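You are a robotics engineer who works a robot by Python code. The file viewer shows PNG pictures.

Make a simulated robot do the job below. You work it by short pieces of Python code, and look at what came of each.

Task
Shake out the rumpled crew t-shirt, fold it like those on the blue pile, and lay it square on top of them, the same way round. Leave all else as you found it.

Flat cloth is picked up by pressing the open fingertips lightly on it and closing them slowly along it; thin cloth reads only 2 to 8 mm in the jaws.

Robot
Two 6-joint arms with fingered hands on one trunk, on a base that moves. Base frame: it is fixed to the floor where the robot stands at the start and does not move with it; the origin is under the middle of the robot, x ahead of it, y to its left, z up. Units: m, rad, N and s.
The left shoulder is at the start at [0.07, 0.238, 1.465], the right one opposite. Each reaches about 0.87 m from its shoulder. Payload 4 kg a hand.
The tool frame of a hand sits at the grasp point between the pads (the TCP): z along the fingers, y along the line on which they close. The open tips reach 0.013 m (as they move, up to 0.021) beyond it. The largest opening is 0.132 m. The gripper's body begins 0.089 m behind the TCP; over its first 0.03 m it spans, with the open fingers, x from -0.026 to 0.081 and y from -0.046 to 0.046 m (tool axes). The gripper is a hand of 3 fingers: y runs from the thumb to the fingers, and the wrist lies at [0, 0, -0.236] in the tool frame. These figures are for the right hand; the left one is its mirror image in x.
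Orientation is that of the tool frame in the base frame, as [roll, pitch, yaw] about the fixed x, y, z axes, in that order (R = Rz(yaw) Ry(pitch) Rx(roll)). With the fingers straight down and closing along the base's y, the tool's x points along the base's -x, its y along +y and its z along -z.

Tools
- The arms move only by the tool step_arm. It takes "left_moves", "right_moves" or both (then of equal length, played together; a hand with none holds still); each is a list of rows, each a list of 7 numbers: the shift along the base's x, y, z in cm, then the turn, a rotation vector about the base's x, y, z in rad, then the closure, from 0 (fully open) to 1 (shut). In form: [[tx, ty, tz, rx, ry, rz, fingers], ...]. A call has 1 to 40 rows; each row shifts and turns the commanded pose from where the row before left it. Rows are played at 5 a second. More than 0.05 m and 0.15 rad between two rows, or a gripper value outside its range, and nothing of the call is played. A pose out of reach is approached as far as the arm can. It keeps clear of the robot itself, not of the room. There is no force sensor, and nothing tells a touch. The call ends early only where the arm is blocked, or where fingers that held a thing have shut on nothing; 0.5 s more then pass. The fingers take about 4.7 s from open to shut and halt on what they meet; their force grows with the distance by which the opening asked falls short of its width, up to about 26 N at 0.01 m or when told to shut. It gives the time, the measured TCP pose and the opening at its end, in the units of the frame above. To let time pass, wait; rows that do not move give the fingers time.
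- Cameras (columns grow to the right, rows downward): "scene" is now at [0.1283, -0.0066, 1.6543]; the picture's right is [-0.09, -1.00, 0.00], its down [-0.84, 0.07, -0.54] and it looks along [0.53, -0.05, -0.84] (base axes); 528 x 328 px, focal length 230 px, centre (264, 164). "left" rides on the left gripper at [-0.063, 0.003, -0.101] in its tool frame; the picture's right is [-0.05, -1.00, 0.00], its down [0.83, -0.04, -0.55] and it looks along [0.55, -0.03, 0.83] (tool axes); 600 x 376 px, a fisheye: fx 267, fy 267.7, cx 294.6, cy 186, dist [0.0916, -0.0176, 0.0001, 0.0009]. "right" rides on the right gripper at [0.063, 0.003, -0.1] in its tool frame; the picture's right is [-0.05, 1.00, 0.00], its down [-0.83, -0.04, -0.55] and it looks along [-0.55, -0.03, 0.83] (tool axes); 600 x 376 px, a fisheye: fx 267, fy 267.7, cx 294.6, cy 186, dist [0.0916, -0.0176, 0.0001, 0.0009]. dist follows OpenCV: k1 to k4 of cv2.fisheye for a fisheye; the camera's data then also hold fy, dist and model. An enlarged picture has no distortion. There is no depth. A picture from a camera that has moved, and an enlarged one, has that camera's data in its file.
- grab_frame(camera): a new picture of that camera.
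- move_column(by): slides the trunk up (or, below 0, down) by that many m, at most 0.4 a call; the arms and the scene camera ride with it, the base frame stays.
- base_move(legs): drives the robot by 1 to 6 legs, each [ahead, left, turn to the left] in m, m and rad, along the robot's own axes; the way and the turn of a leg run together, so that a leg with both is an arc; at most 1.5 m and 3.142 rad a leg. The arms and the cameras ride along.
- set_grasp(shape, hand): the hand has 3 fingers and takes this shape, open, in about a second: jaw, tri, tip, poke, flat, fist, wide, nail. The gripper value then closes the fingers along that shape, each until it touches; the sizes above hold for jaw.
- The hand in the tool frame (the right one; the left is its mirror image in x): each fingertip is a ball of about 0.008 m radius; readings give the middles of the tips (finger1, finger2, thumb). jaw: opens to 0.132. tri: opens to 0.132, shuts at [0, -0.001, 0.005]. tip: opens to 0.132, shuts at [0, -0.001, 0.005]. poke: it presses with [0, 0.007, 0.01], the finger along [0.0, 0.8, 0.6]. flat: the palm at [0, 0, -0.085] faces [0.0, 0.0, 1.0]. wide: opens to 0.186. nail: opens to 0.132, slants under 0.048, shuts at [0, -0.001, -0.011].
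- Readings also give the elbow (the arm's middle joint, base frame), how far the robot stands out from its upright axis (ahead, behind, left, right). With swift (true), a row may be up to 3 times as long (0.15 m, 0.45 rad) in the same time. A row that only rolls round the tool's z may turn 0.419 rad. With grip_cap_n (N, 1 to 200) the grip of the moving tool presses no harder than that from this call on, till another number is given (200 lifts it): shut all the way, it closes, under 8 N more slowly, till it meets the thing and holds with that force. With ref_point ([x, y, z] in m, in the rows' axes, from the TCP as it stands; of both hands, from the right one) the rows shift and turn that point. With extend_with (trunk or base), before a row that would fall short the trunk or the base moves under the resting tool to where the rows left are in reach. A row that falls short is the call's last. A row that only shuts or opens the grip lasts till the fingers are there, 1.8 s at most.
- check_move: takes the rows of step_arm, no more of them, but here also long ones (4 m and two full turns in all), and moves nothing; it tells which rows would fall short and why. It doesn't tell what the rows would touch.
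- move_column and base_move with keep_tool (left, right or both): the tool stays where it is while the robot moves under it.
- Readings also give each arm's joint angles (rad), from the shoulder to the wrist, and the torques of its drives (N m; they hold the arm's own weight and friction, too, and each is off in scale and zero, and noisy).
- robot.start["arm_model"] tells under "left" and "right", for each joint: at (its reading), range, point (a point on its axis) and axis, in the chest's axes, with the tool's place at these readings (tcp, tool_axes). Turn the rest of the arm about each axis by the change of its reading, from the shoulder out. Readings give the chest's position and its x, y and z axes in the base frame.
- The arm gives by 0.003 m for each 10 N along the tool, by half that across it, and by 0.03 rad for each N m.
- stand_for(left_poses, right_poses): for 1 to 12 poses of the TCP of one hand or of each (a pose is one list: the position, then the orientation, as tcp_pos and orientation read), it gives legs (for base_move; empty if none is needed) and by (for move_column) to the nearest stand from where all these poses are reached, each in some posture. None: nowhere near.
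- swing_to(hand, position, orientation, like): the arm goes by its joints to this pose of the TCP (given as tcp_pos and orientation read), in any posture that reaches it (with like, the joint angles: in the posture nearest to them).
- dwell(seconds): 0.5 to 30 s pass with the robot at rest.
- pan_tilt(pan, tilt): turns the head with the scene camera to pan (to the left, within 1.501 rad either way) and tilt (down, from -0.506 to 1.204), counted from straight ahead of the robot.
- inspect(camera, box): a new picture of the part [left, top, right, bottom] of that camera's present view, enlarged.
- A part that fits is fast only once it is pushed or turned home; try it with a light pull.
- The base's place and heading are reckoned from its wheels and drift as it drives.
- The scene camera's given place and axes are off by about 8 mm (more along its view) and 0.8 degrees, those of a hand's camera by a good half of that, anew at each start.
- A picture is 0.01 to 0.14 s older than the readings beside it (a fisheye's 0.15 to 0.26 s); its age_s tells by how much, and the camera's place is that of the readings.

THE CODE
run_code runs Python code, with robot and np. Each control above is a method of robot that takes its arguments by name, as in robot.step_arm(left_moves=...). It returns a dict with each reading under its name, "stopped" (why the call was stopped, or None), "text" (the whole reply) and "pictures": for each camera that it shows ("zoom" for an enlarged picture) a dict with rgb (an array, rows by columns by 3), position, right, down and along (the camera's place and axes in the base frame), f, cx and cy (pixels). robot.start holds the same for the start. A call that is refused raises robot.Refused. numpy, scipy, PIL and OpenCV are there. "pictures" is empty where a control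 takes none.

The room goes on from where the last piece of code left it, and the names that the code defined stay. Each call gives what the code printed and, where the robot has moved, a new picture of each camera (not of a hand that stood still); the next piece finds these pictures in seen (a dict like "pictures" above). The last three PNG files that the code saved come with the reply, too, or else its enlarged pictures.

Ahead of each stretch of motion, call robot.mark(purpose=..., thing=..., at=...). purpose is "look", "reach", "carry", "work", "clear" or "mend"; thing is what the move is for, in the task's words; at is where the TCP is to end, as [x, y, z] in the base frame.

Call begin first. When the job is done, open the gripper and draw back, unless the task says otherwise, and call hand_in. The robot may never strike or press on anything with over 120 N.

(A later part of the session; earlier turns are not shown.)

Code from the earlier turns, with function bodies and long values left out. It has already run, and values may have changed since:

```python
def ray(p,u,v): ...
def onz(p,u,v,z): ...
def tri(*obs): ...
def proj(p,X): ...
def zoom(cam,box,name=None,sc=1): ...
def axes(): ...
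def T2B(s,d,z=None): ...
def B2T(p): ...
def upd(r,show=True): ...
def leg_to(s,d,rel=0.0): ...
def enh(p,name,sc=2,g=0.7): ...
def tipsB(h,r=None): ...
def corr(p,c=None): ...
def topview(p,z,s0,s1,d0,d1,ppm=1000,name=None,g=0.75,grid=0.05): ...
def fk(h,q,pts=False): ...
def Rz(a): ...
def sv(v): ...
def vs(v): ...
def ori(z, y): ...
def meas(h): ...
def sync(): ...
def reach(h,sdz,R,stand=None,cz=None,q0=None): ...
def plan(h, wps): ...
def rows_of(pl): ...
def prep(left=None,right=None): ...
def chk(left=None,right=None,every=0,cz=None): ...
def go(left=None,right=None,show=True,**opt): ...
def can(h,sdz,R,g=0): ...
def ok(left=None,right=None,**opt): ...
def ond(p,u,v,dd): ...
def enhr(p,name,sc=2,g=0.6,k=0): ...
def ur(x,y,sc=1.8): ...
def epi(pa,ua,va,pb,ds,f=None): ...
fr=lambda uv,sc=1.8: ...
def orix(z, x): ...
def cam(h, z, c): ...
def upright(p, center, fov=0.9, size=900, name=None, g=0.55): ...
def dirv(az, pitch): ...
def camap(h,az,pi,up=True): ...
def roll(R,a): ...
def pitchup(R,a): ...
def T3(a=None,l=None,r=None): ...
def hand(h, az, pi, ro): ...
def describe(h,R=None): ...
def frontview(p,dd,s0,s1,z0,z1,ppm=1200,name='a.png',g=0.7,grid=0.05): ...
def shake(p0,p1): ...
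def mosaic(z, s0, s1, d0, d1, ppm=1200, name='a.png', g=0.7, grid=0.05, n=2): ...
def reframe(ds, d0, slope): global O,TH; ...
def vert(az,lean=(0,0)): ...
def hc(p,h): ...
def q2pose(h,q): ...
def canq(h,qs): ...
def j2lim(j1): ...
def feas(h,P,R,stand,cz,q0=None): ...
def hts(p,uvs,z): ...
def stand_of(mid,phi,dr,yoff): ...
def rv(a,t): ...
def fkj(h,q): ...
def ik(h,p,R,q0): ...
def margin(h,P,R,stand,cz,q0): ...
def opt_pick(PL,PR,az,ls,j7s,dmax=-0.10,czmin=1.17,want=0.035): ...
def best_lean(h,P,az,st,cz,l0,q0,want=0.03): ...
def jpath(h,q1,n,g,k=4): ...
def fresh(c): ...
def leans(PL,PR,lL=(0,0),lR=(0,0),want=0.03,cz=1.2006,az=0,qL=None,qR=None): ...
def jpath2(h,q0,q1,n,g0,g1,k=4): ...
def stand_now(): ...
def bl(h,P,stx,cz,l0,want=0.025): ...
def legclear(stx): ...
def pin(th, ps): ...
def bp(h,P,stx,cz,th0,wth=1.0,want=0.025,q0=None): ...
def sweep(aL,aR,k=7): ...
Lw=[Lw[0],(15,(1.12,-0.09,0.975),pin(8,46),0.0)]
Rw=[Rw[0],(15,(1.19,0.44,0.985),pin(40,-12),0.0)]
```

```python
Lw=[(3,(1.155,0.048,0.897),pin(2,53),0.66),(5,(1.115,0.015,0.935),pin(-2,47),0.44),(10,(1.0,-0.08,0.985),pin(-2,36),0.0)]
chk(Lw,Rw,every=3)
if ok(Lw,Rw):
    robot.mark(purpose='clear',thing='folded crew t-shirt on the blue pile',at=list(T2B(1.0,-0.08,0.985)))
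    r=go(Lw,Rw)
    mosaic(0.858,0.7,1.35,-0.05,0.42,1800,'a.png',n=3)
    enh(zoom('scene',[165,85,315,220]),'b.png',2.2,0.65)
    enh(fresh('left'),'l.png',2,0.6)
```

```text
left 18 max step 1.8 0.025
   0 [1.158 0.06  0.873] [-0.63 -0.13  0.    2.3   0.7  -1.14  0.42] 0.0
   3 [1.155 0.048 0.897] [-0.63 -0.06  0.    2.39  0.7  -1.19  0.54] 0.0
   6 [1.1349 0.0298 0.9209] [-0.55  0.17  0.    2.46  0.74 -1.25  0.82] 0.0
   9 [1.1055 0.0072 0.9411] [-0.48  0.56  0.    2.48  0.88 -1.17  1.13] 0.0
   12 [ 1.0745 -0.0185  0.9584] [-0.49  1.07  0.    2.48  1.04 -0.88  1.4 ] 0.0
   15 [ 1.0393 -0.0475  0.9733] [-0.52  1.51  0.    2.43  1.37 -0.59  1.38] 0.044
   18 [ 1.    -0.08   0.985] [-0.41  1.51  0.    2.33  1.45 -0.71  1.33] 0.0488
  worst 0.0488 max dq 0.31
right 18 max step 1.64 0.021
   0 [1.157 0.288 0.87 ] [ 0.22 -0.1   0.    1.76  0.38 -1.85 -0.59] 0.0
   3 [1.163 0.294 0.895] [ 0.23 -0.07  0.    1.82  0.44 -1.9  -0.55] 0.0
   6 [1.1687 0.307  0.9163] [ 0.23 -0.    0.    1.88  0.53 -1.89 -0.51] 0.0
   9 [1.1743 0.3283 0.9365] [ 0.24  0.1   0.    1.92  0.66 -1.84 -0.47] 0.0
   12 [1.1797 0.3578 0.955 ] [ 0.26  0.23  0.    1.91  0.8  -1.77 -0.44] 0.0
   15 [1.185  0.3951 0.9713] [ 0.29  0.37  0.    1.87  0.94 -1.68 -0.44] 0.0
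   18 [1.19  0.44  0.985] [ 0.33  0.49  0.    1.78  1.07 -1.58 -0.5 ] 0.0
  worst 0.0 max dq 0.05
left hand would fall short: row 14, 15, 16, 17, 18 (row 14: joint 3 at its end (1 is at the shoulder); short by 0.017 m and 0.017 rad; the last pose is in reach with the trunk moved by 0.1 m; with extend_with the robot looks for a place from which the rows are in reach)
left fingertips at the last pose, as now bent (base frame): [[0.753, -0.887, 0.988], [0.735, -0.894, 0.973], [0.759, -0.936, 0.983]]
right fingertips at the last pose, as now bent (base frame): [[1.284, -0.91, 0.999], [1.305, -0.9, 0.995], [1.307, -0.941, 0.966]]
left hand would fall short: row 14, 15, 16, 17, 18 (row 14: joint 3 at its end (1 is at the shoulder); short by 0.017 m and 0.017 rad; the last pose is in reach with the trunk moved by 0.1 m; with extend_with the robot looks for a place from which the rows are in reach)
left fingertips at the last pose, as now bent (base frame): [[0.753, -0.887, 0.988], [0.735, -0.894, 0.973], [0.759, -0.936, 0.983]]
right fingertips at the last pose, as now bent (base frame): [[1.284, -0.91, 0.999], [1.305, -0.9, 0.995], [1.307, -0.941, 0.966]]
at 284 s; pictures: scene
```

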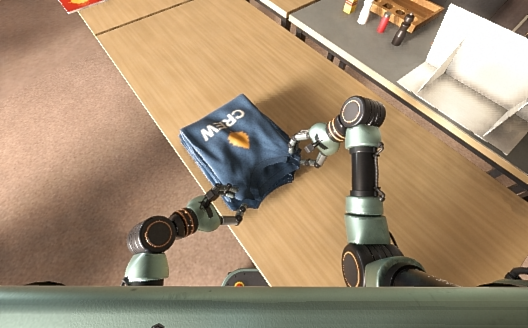

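```python
for qq in([-0.2,0.3,0,2.25,0.3,-1.4,0.8],[-0.1,0.25,0,2.25,0.3,-1.45,0.7],[-0.15,0.35,0,2.3,0.4,-1.4,0.8]):
    P,R=q2pose('left',qq); print(qq,np.round(P,3),vs(R[:,2]).round(2))
qq=[-0.15,0.35,0,2.3,0.4,-1.4,0.8]
q0=reach('left',(1.155,0.048,0.897),pin(2,53))[0]
Lw=[(3,(1.155,0.048,0.897),pin(2,53),0.66)]+jpath2('left',q0,qq,15,0.66,0.0,5)
for w in Lw: print(np.round(w[1],3),round(w[3],2))
print(ok(Lw,Rw))
```

```text
[-0.2, 0.3, 0, 2.25, 0.3, -1.4, 0.8] [ 0.952 -0.009  0.9  ] [-0.39  0.43 -0.81]
[-0.1, 0.25, 0, 2.25, 0.3, -1.45, 0.7] [0.939 0.019 0.933] [-0.4   0.48 -0.78]
[-0.15, 0.35, 0, 2.3, 0.4, -1.4, 0.8] [0.95  0.012 0.941] [-0.38  0.52 -0.76]
[1.155 0.048 0.897] 0.66
[1.124 0.045 0.894] 0.53
[1.086 0.04  0.896] 0.4
[1.044 0.033 0.904] 0.26
[0.998 0.024 0.918] 0.13
[0.95  0.012 0.941] 0.0
True
at 284 s; pictures: scene
```

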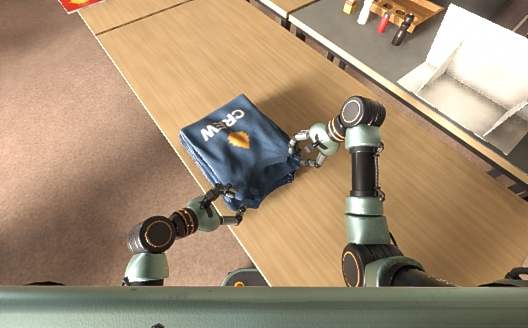

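```python
q0=reach('left',(1.135,0.030,0.921),pin(0,50))[0]; print(q0.round(2))
best=None
for qq in([-0.2,0.8,0,2.3,0.55,-1.2,1.0],[-0.25,0.9,0,2.3,0.5,-1.15,1.0],[-0.15,0.7,0,2.35,0.5,-1.3,0.9]):
    P,R=q2pose('left',qq); print(qq,np.round(P,3),vs(R[:,2]).round(2))
qq=[-0.2,0.8,0,2.3,0.55,-1.2,1.0]
Lw=[(3,(1.155,0.048,0.897),pin(2,53),0.66),(3,(1.135,0.030,0.921),pin(0,50),0.53)]+jpath2('left',q0,qq,12,0.53,0.0,4)
for w in Lw: print(np.round(w[1],3),round(w[3],2))
good=ok(Lw,Rw) and all(w[1][2]>0.915 for w in Lw[1:]); print(good)
if good:
    robot.mark(purpose='clear',thing='folded crew t-shirt on the blue pile',at=list(T2B(*Lw[-1][1])))
    r=go(Lw,Rw)
    mosaic(0.858,0.7,1.35,-0.05,0.42,1800,'a.png',n=3)
    enh(zoom('scene',[165,85,315,220]),'b.png',2.2,0.65)
    enh(fresh('left'),'l.png',2,0.6)
```

```text
[-0.56  0.18  0.    2.46  0.74 -1.23  0.81]
[-0.2, 0.8, 0, 2.3, 0.55, -1.2, 1.0] [ 0.901 -0.037  0.965] [-0.46  0.49 -0.74]
[-0.25, 0.9, 0, 2.3, 0.5, -1.15, 1.0] [ 0.887 -0.058  0.963] [-0.52  0.44 -0.73]
[-0.15, 0.7, 0, 2.35, 0.5, -1.3, 0.9] [ 0.911 -0.022  0.984] [-0.48  0.5  -0.72]
[1.155 0.048 0.897] 0.66
[1.135 0.03  0.921] 0.53
[1.087 0.016 0.913] 0.4
[1.03  0.    0.916] 0.26
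[ 0.967 -0.017  0.932] 0.13
[ 0.901 -0.037  0.965] 0.0
False
at 284 s; pictures: scene
```

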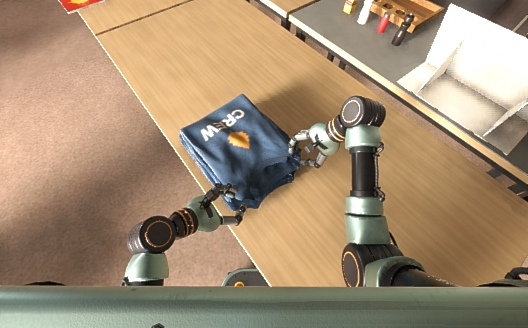

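```python
zs=[0.897,0.921,0.932,0.942,0.953,0.968]
Lw=[(w[0],(w[1][0],w[1][1],z_),w[2],w[3]) for w,z_ in zip(Lw,zs)]
good=ok(Lw,Rw); print(good)
if good:
    robot.mark(purpose='clear',thing='folded crew t-shirt on the blue pile',at=list(T2B(*Lw[-1][1])))
    r=go(Lw,Rw)
    mosaic(0.858,0.7,1.35,-0.05,0.42,1800,'a.png',n=3)
    enh(zoom('scene',[165,85,315,220]),'b.png',2.2,0.65)
    enh(fresh('left'),'l.png',2,0.6)
```

```text
True
t 288.4 stopped None
left sdz [ 0.9005 -0.0363  0.9683] gap 0.1321 q [-0.208, 0.84, 0.0, 2.318, 0.562, -1.192, 1.03]
right sdz [1.1896 0.4397 0.9858] gap 0.1321 q [0.328, 0.499, 0.0, 1.792, 1.086, -1.578, -0.49]
robot sd [ 1.4787 -0.1   ] rel head 0.891 chest z 1.286
left err [-0.0006  0.0003  0.0003] 0.006
right err [-0.0004 -0.0003  0.0008] 0.006
at 288 s; pictures: scene, right, left, a.png, b.png, l.png
```

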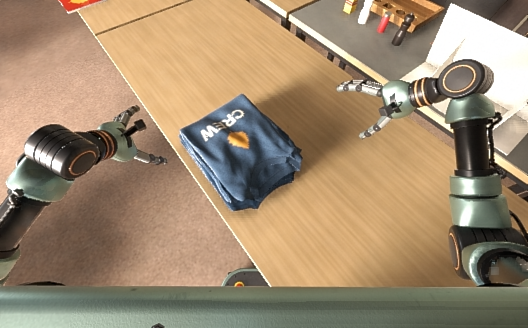

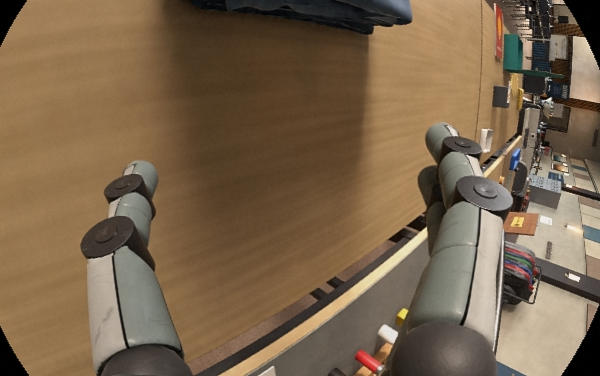

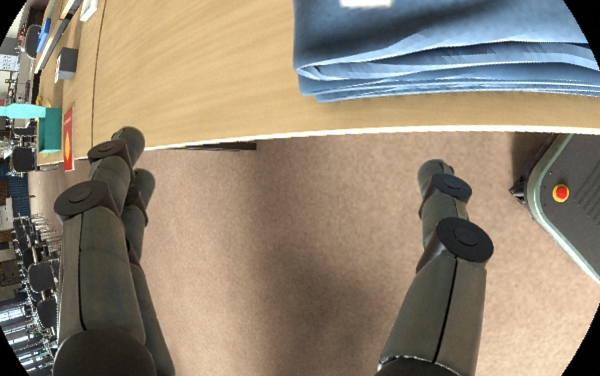

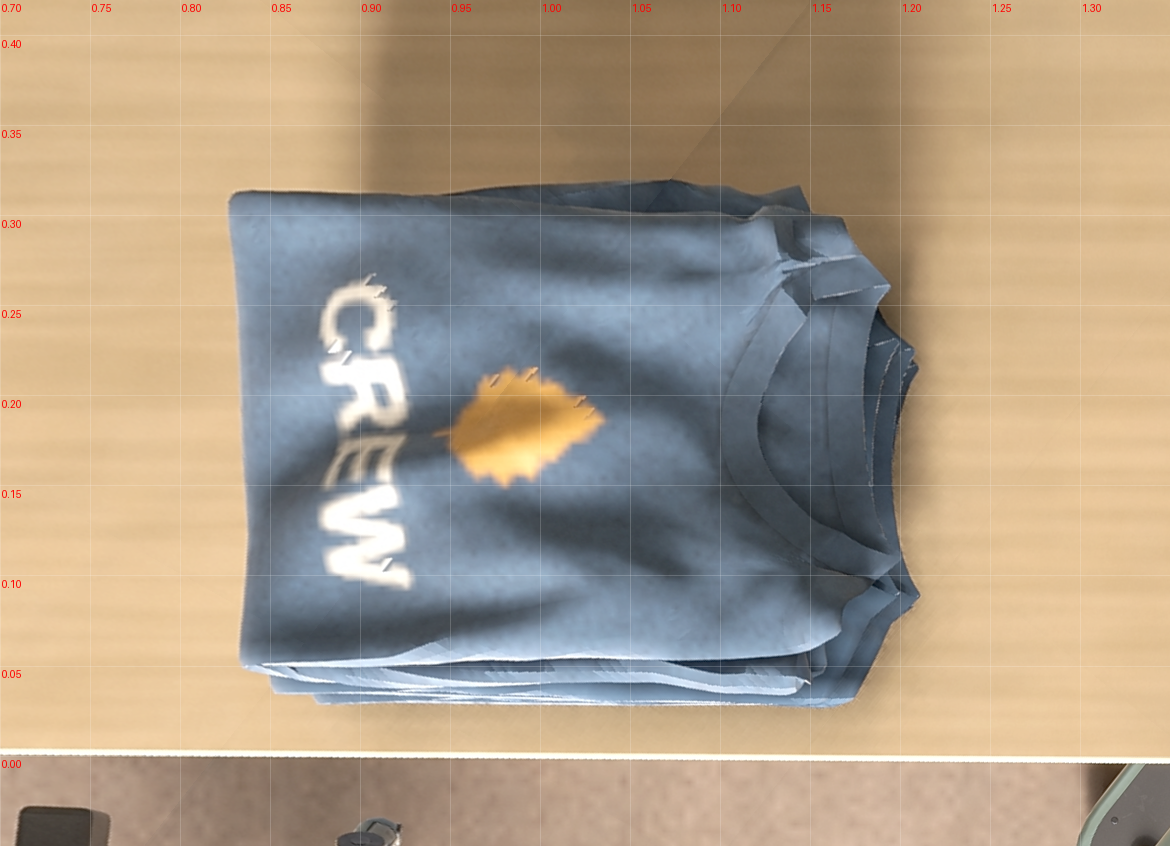

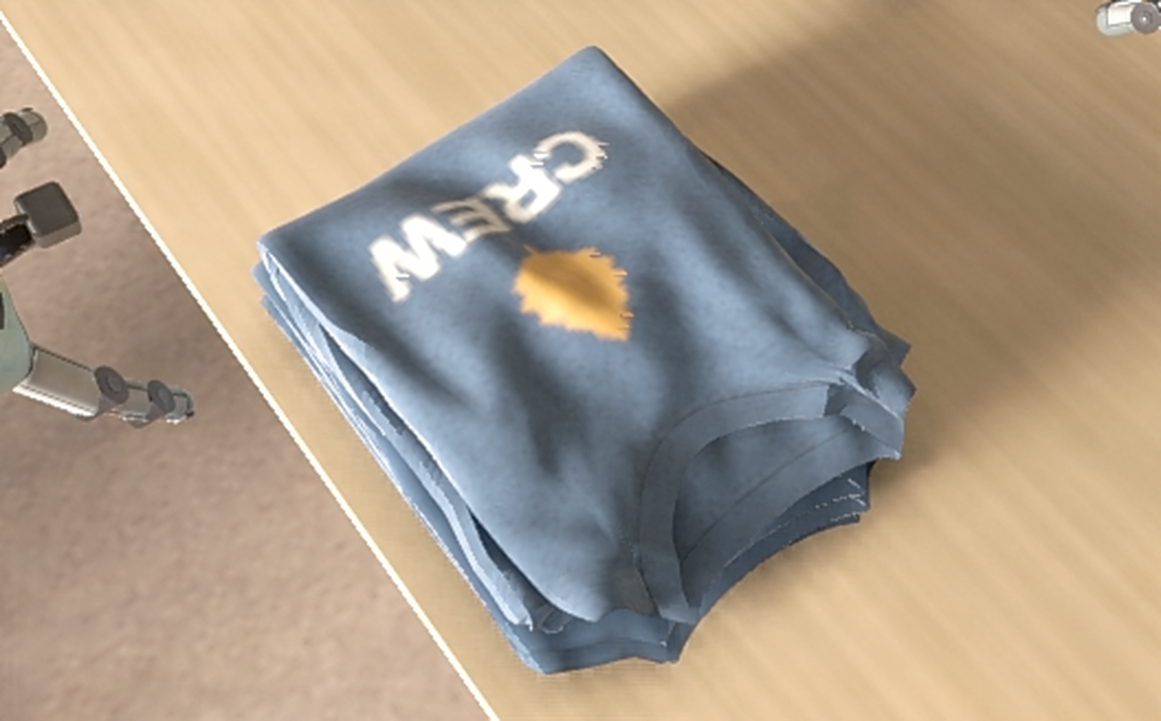

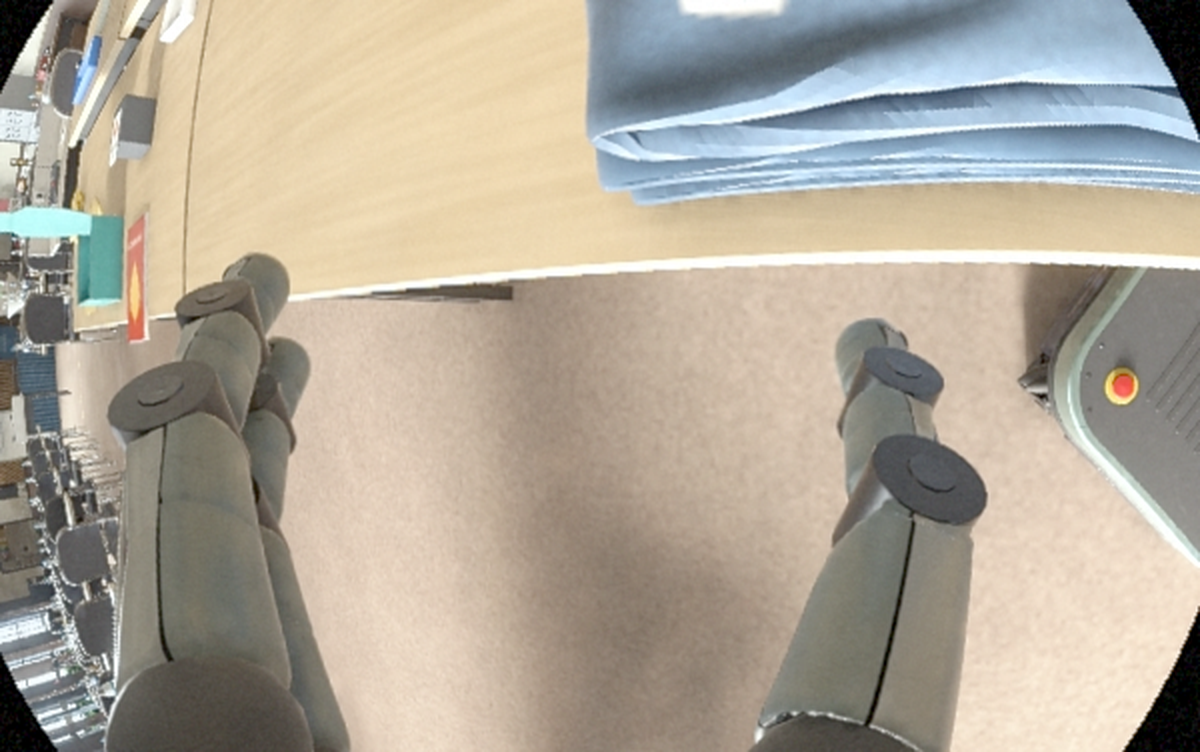

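```python
ps=corr(zoom('scene',[165,85,315,220])); pl=hc(fresh('left'),'left')
X,e=tri((ps,259/2.2,243/2.2),(pl,590/2,140/2)); print('fold corner',B2T(X),e)
X,e=tri((ps,252/2.2,270/2.2),(pl,604/2,188/2)); print('pile top shirt corner',B2T(X),e)
X,e=tri((ps,395/2.2,300/2.2),(pl,783/2,12/2)); print('print W',B2T(X),e)
enh(zoom('right',[180,0,430,60]),'r.png',1.8,0.5)
enh(zoom('left',[280,0,600,130]),'l.png',1.8,0.8)
enh(fresh('scene'),'a.png',2,0.8)
```

```text
fold corner [0.8507 0.0482 0.8736] [0.0004, 0.0004]
pile top shirt corner [0.8336 0.0384 0.8342] [0.0005, 0.0005]
print W [0.9343 0.0912 0.8674] [0.001, 0.001]
at 288 s; pictures: r.png, l.png, a.png
```

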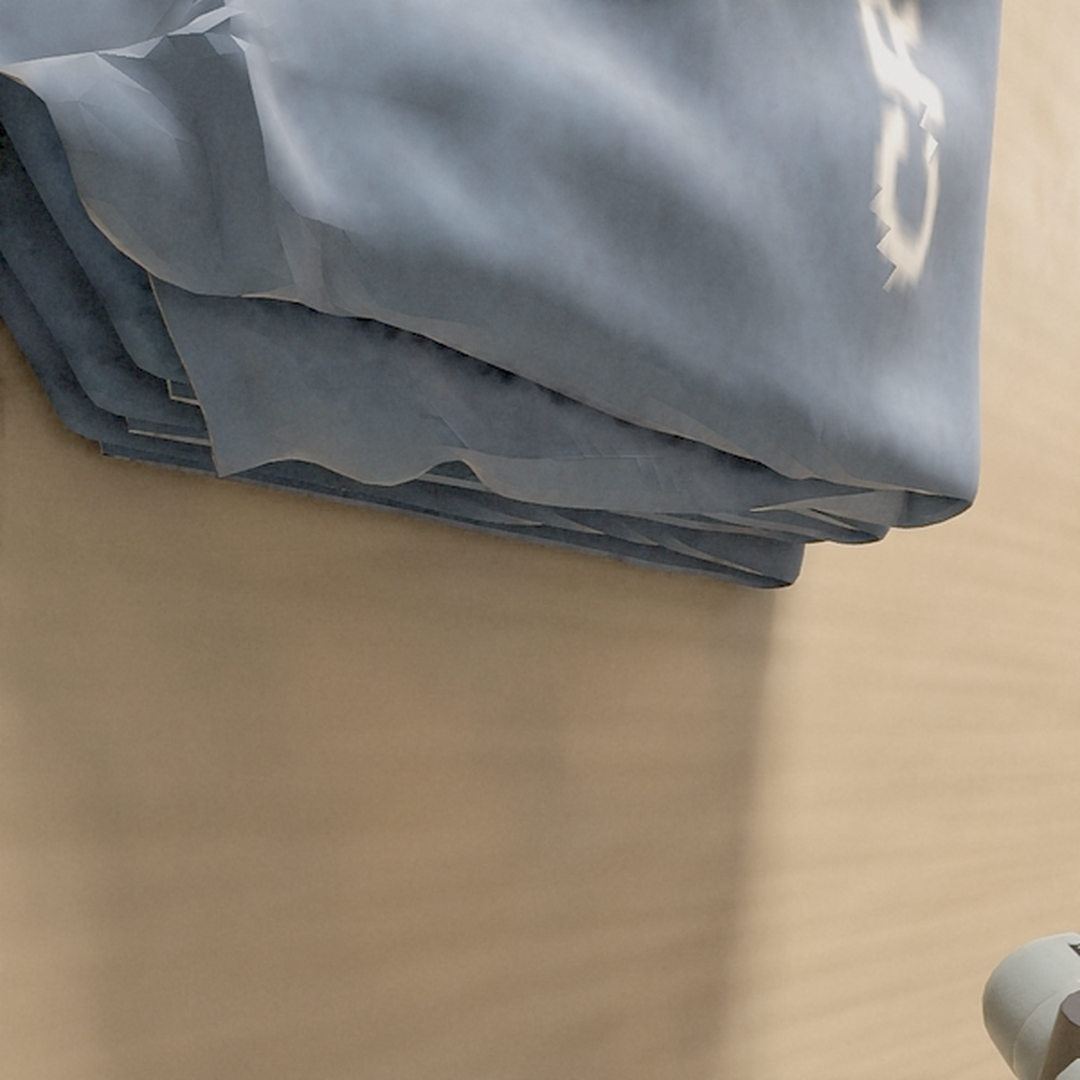

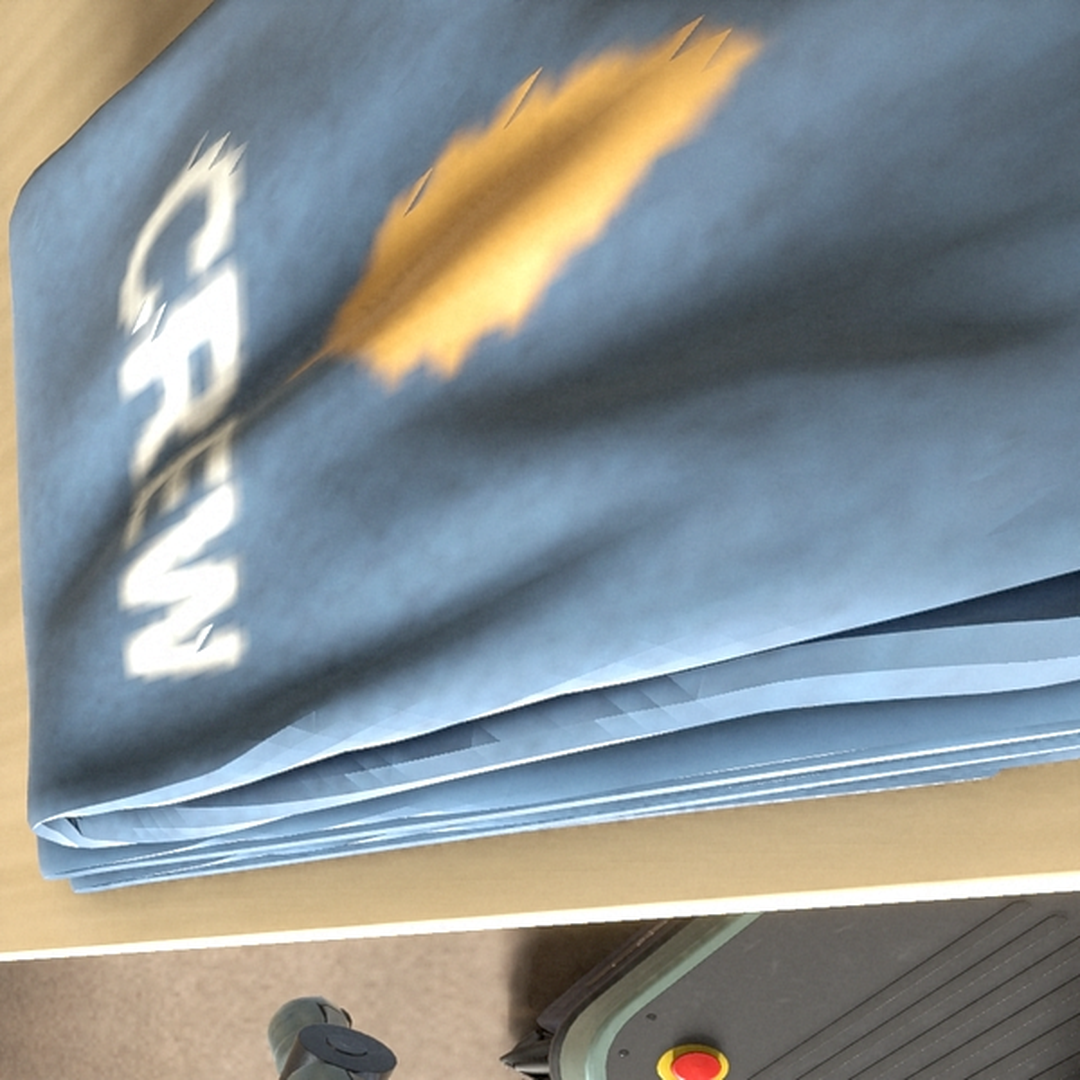

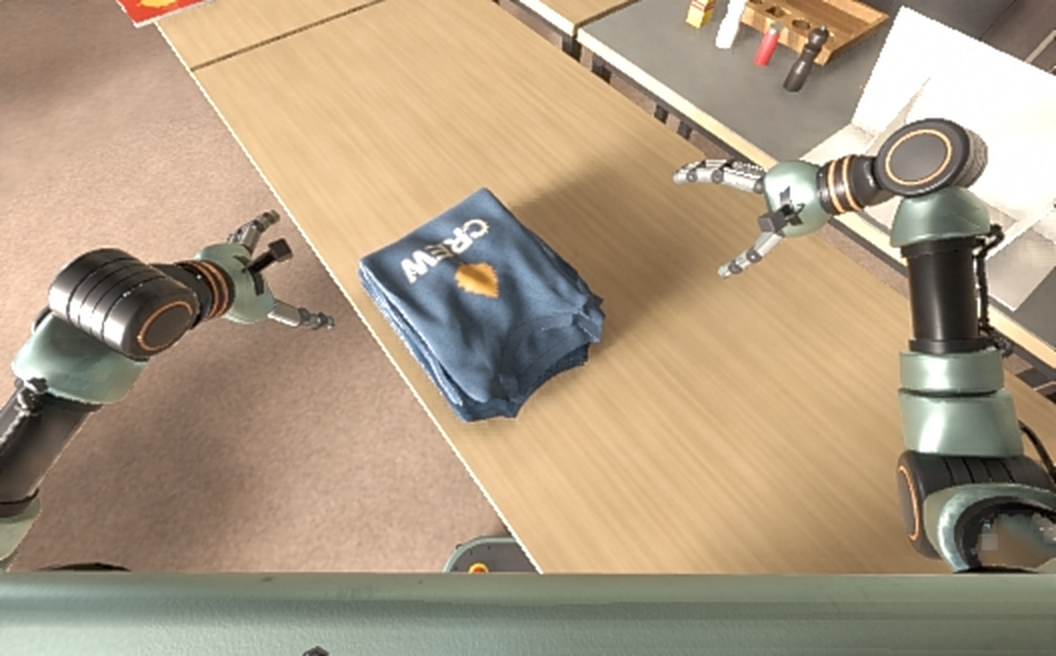

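Request:
hand_in()

```text
Handed in.
```

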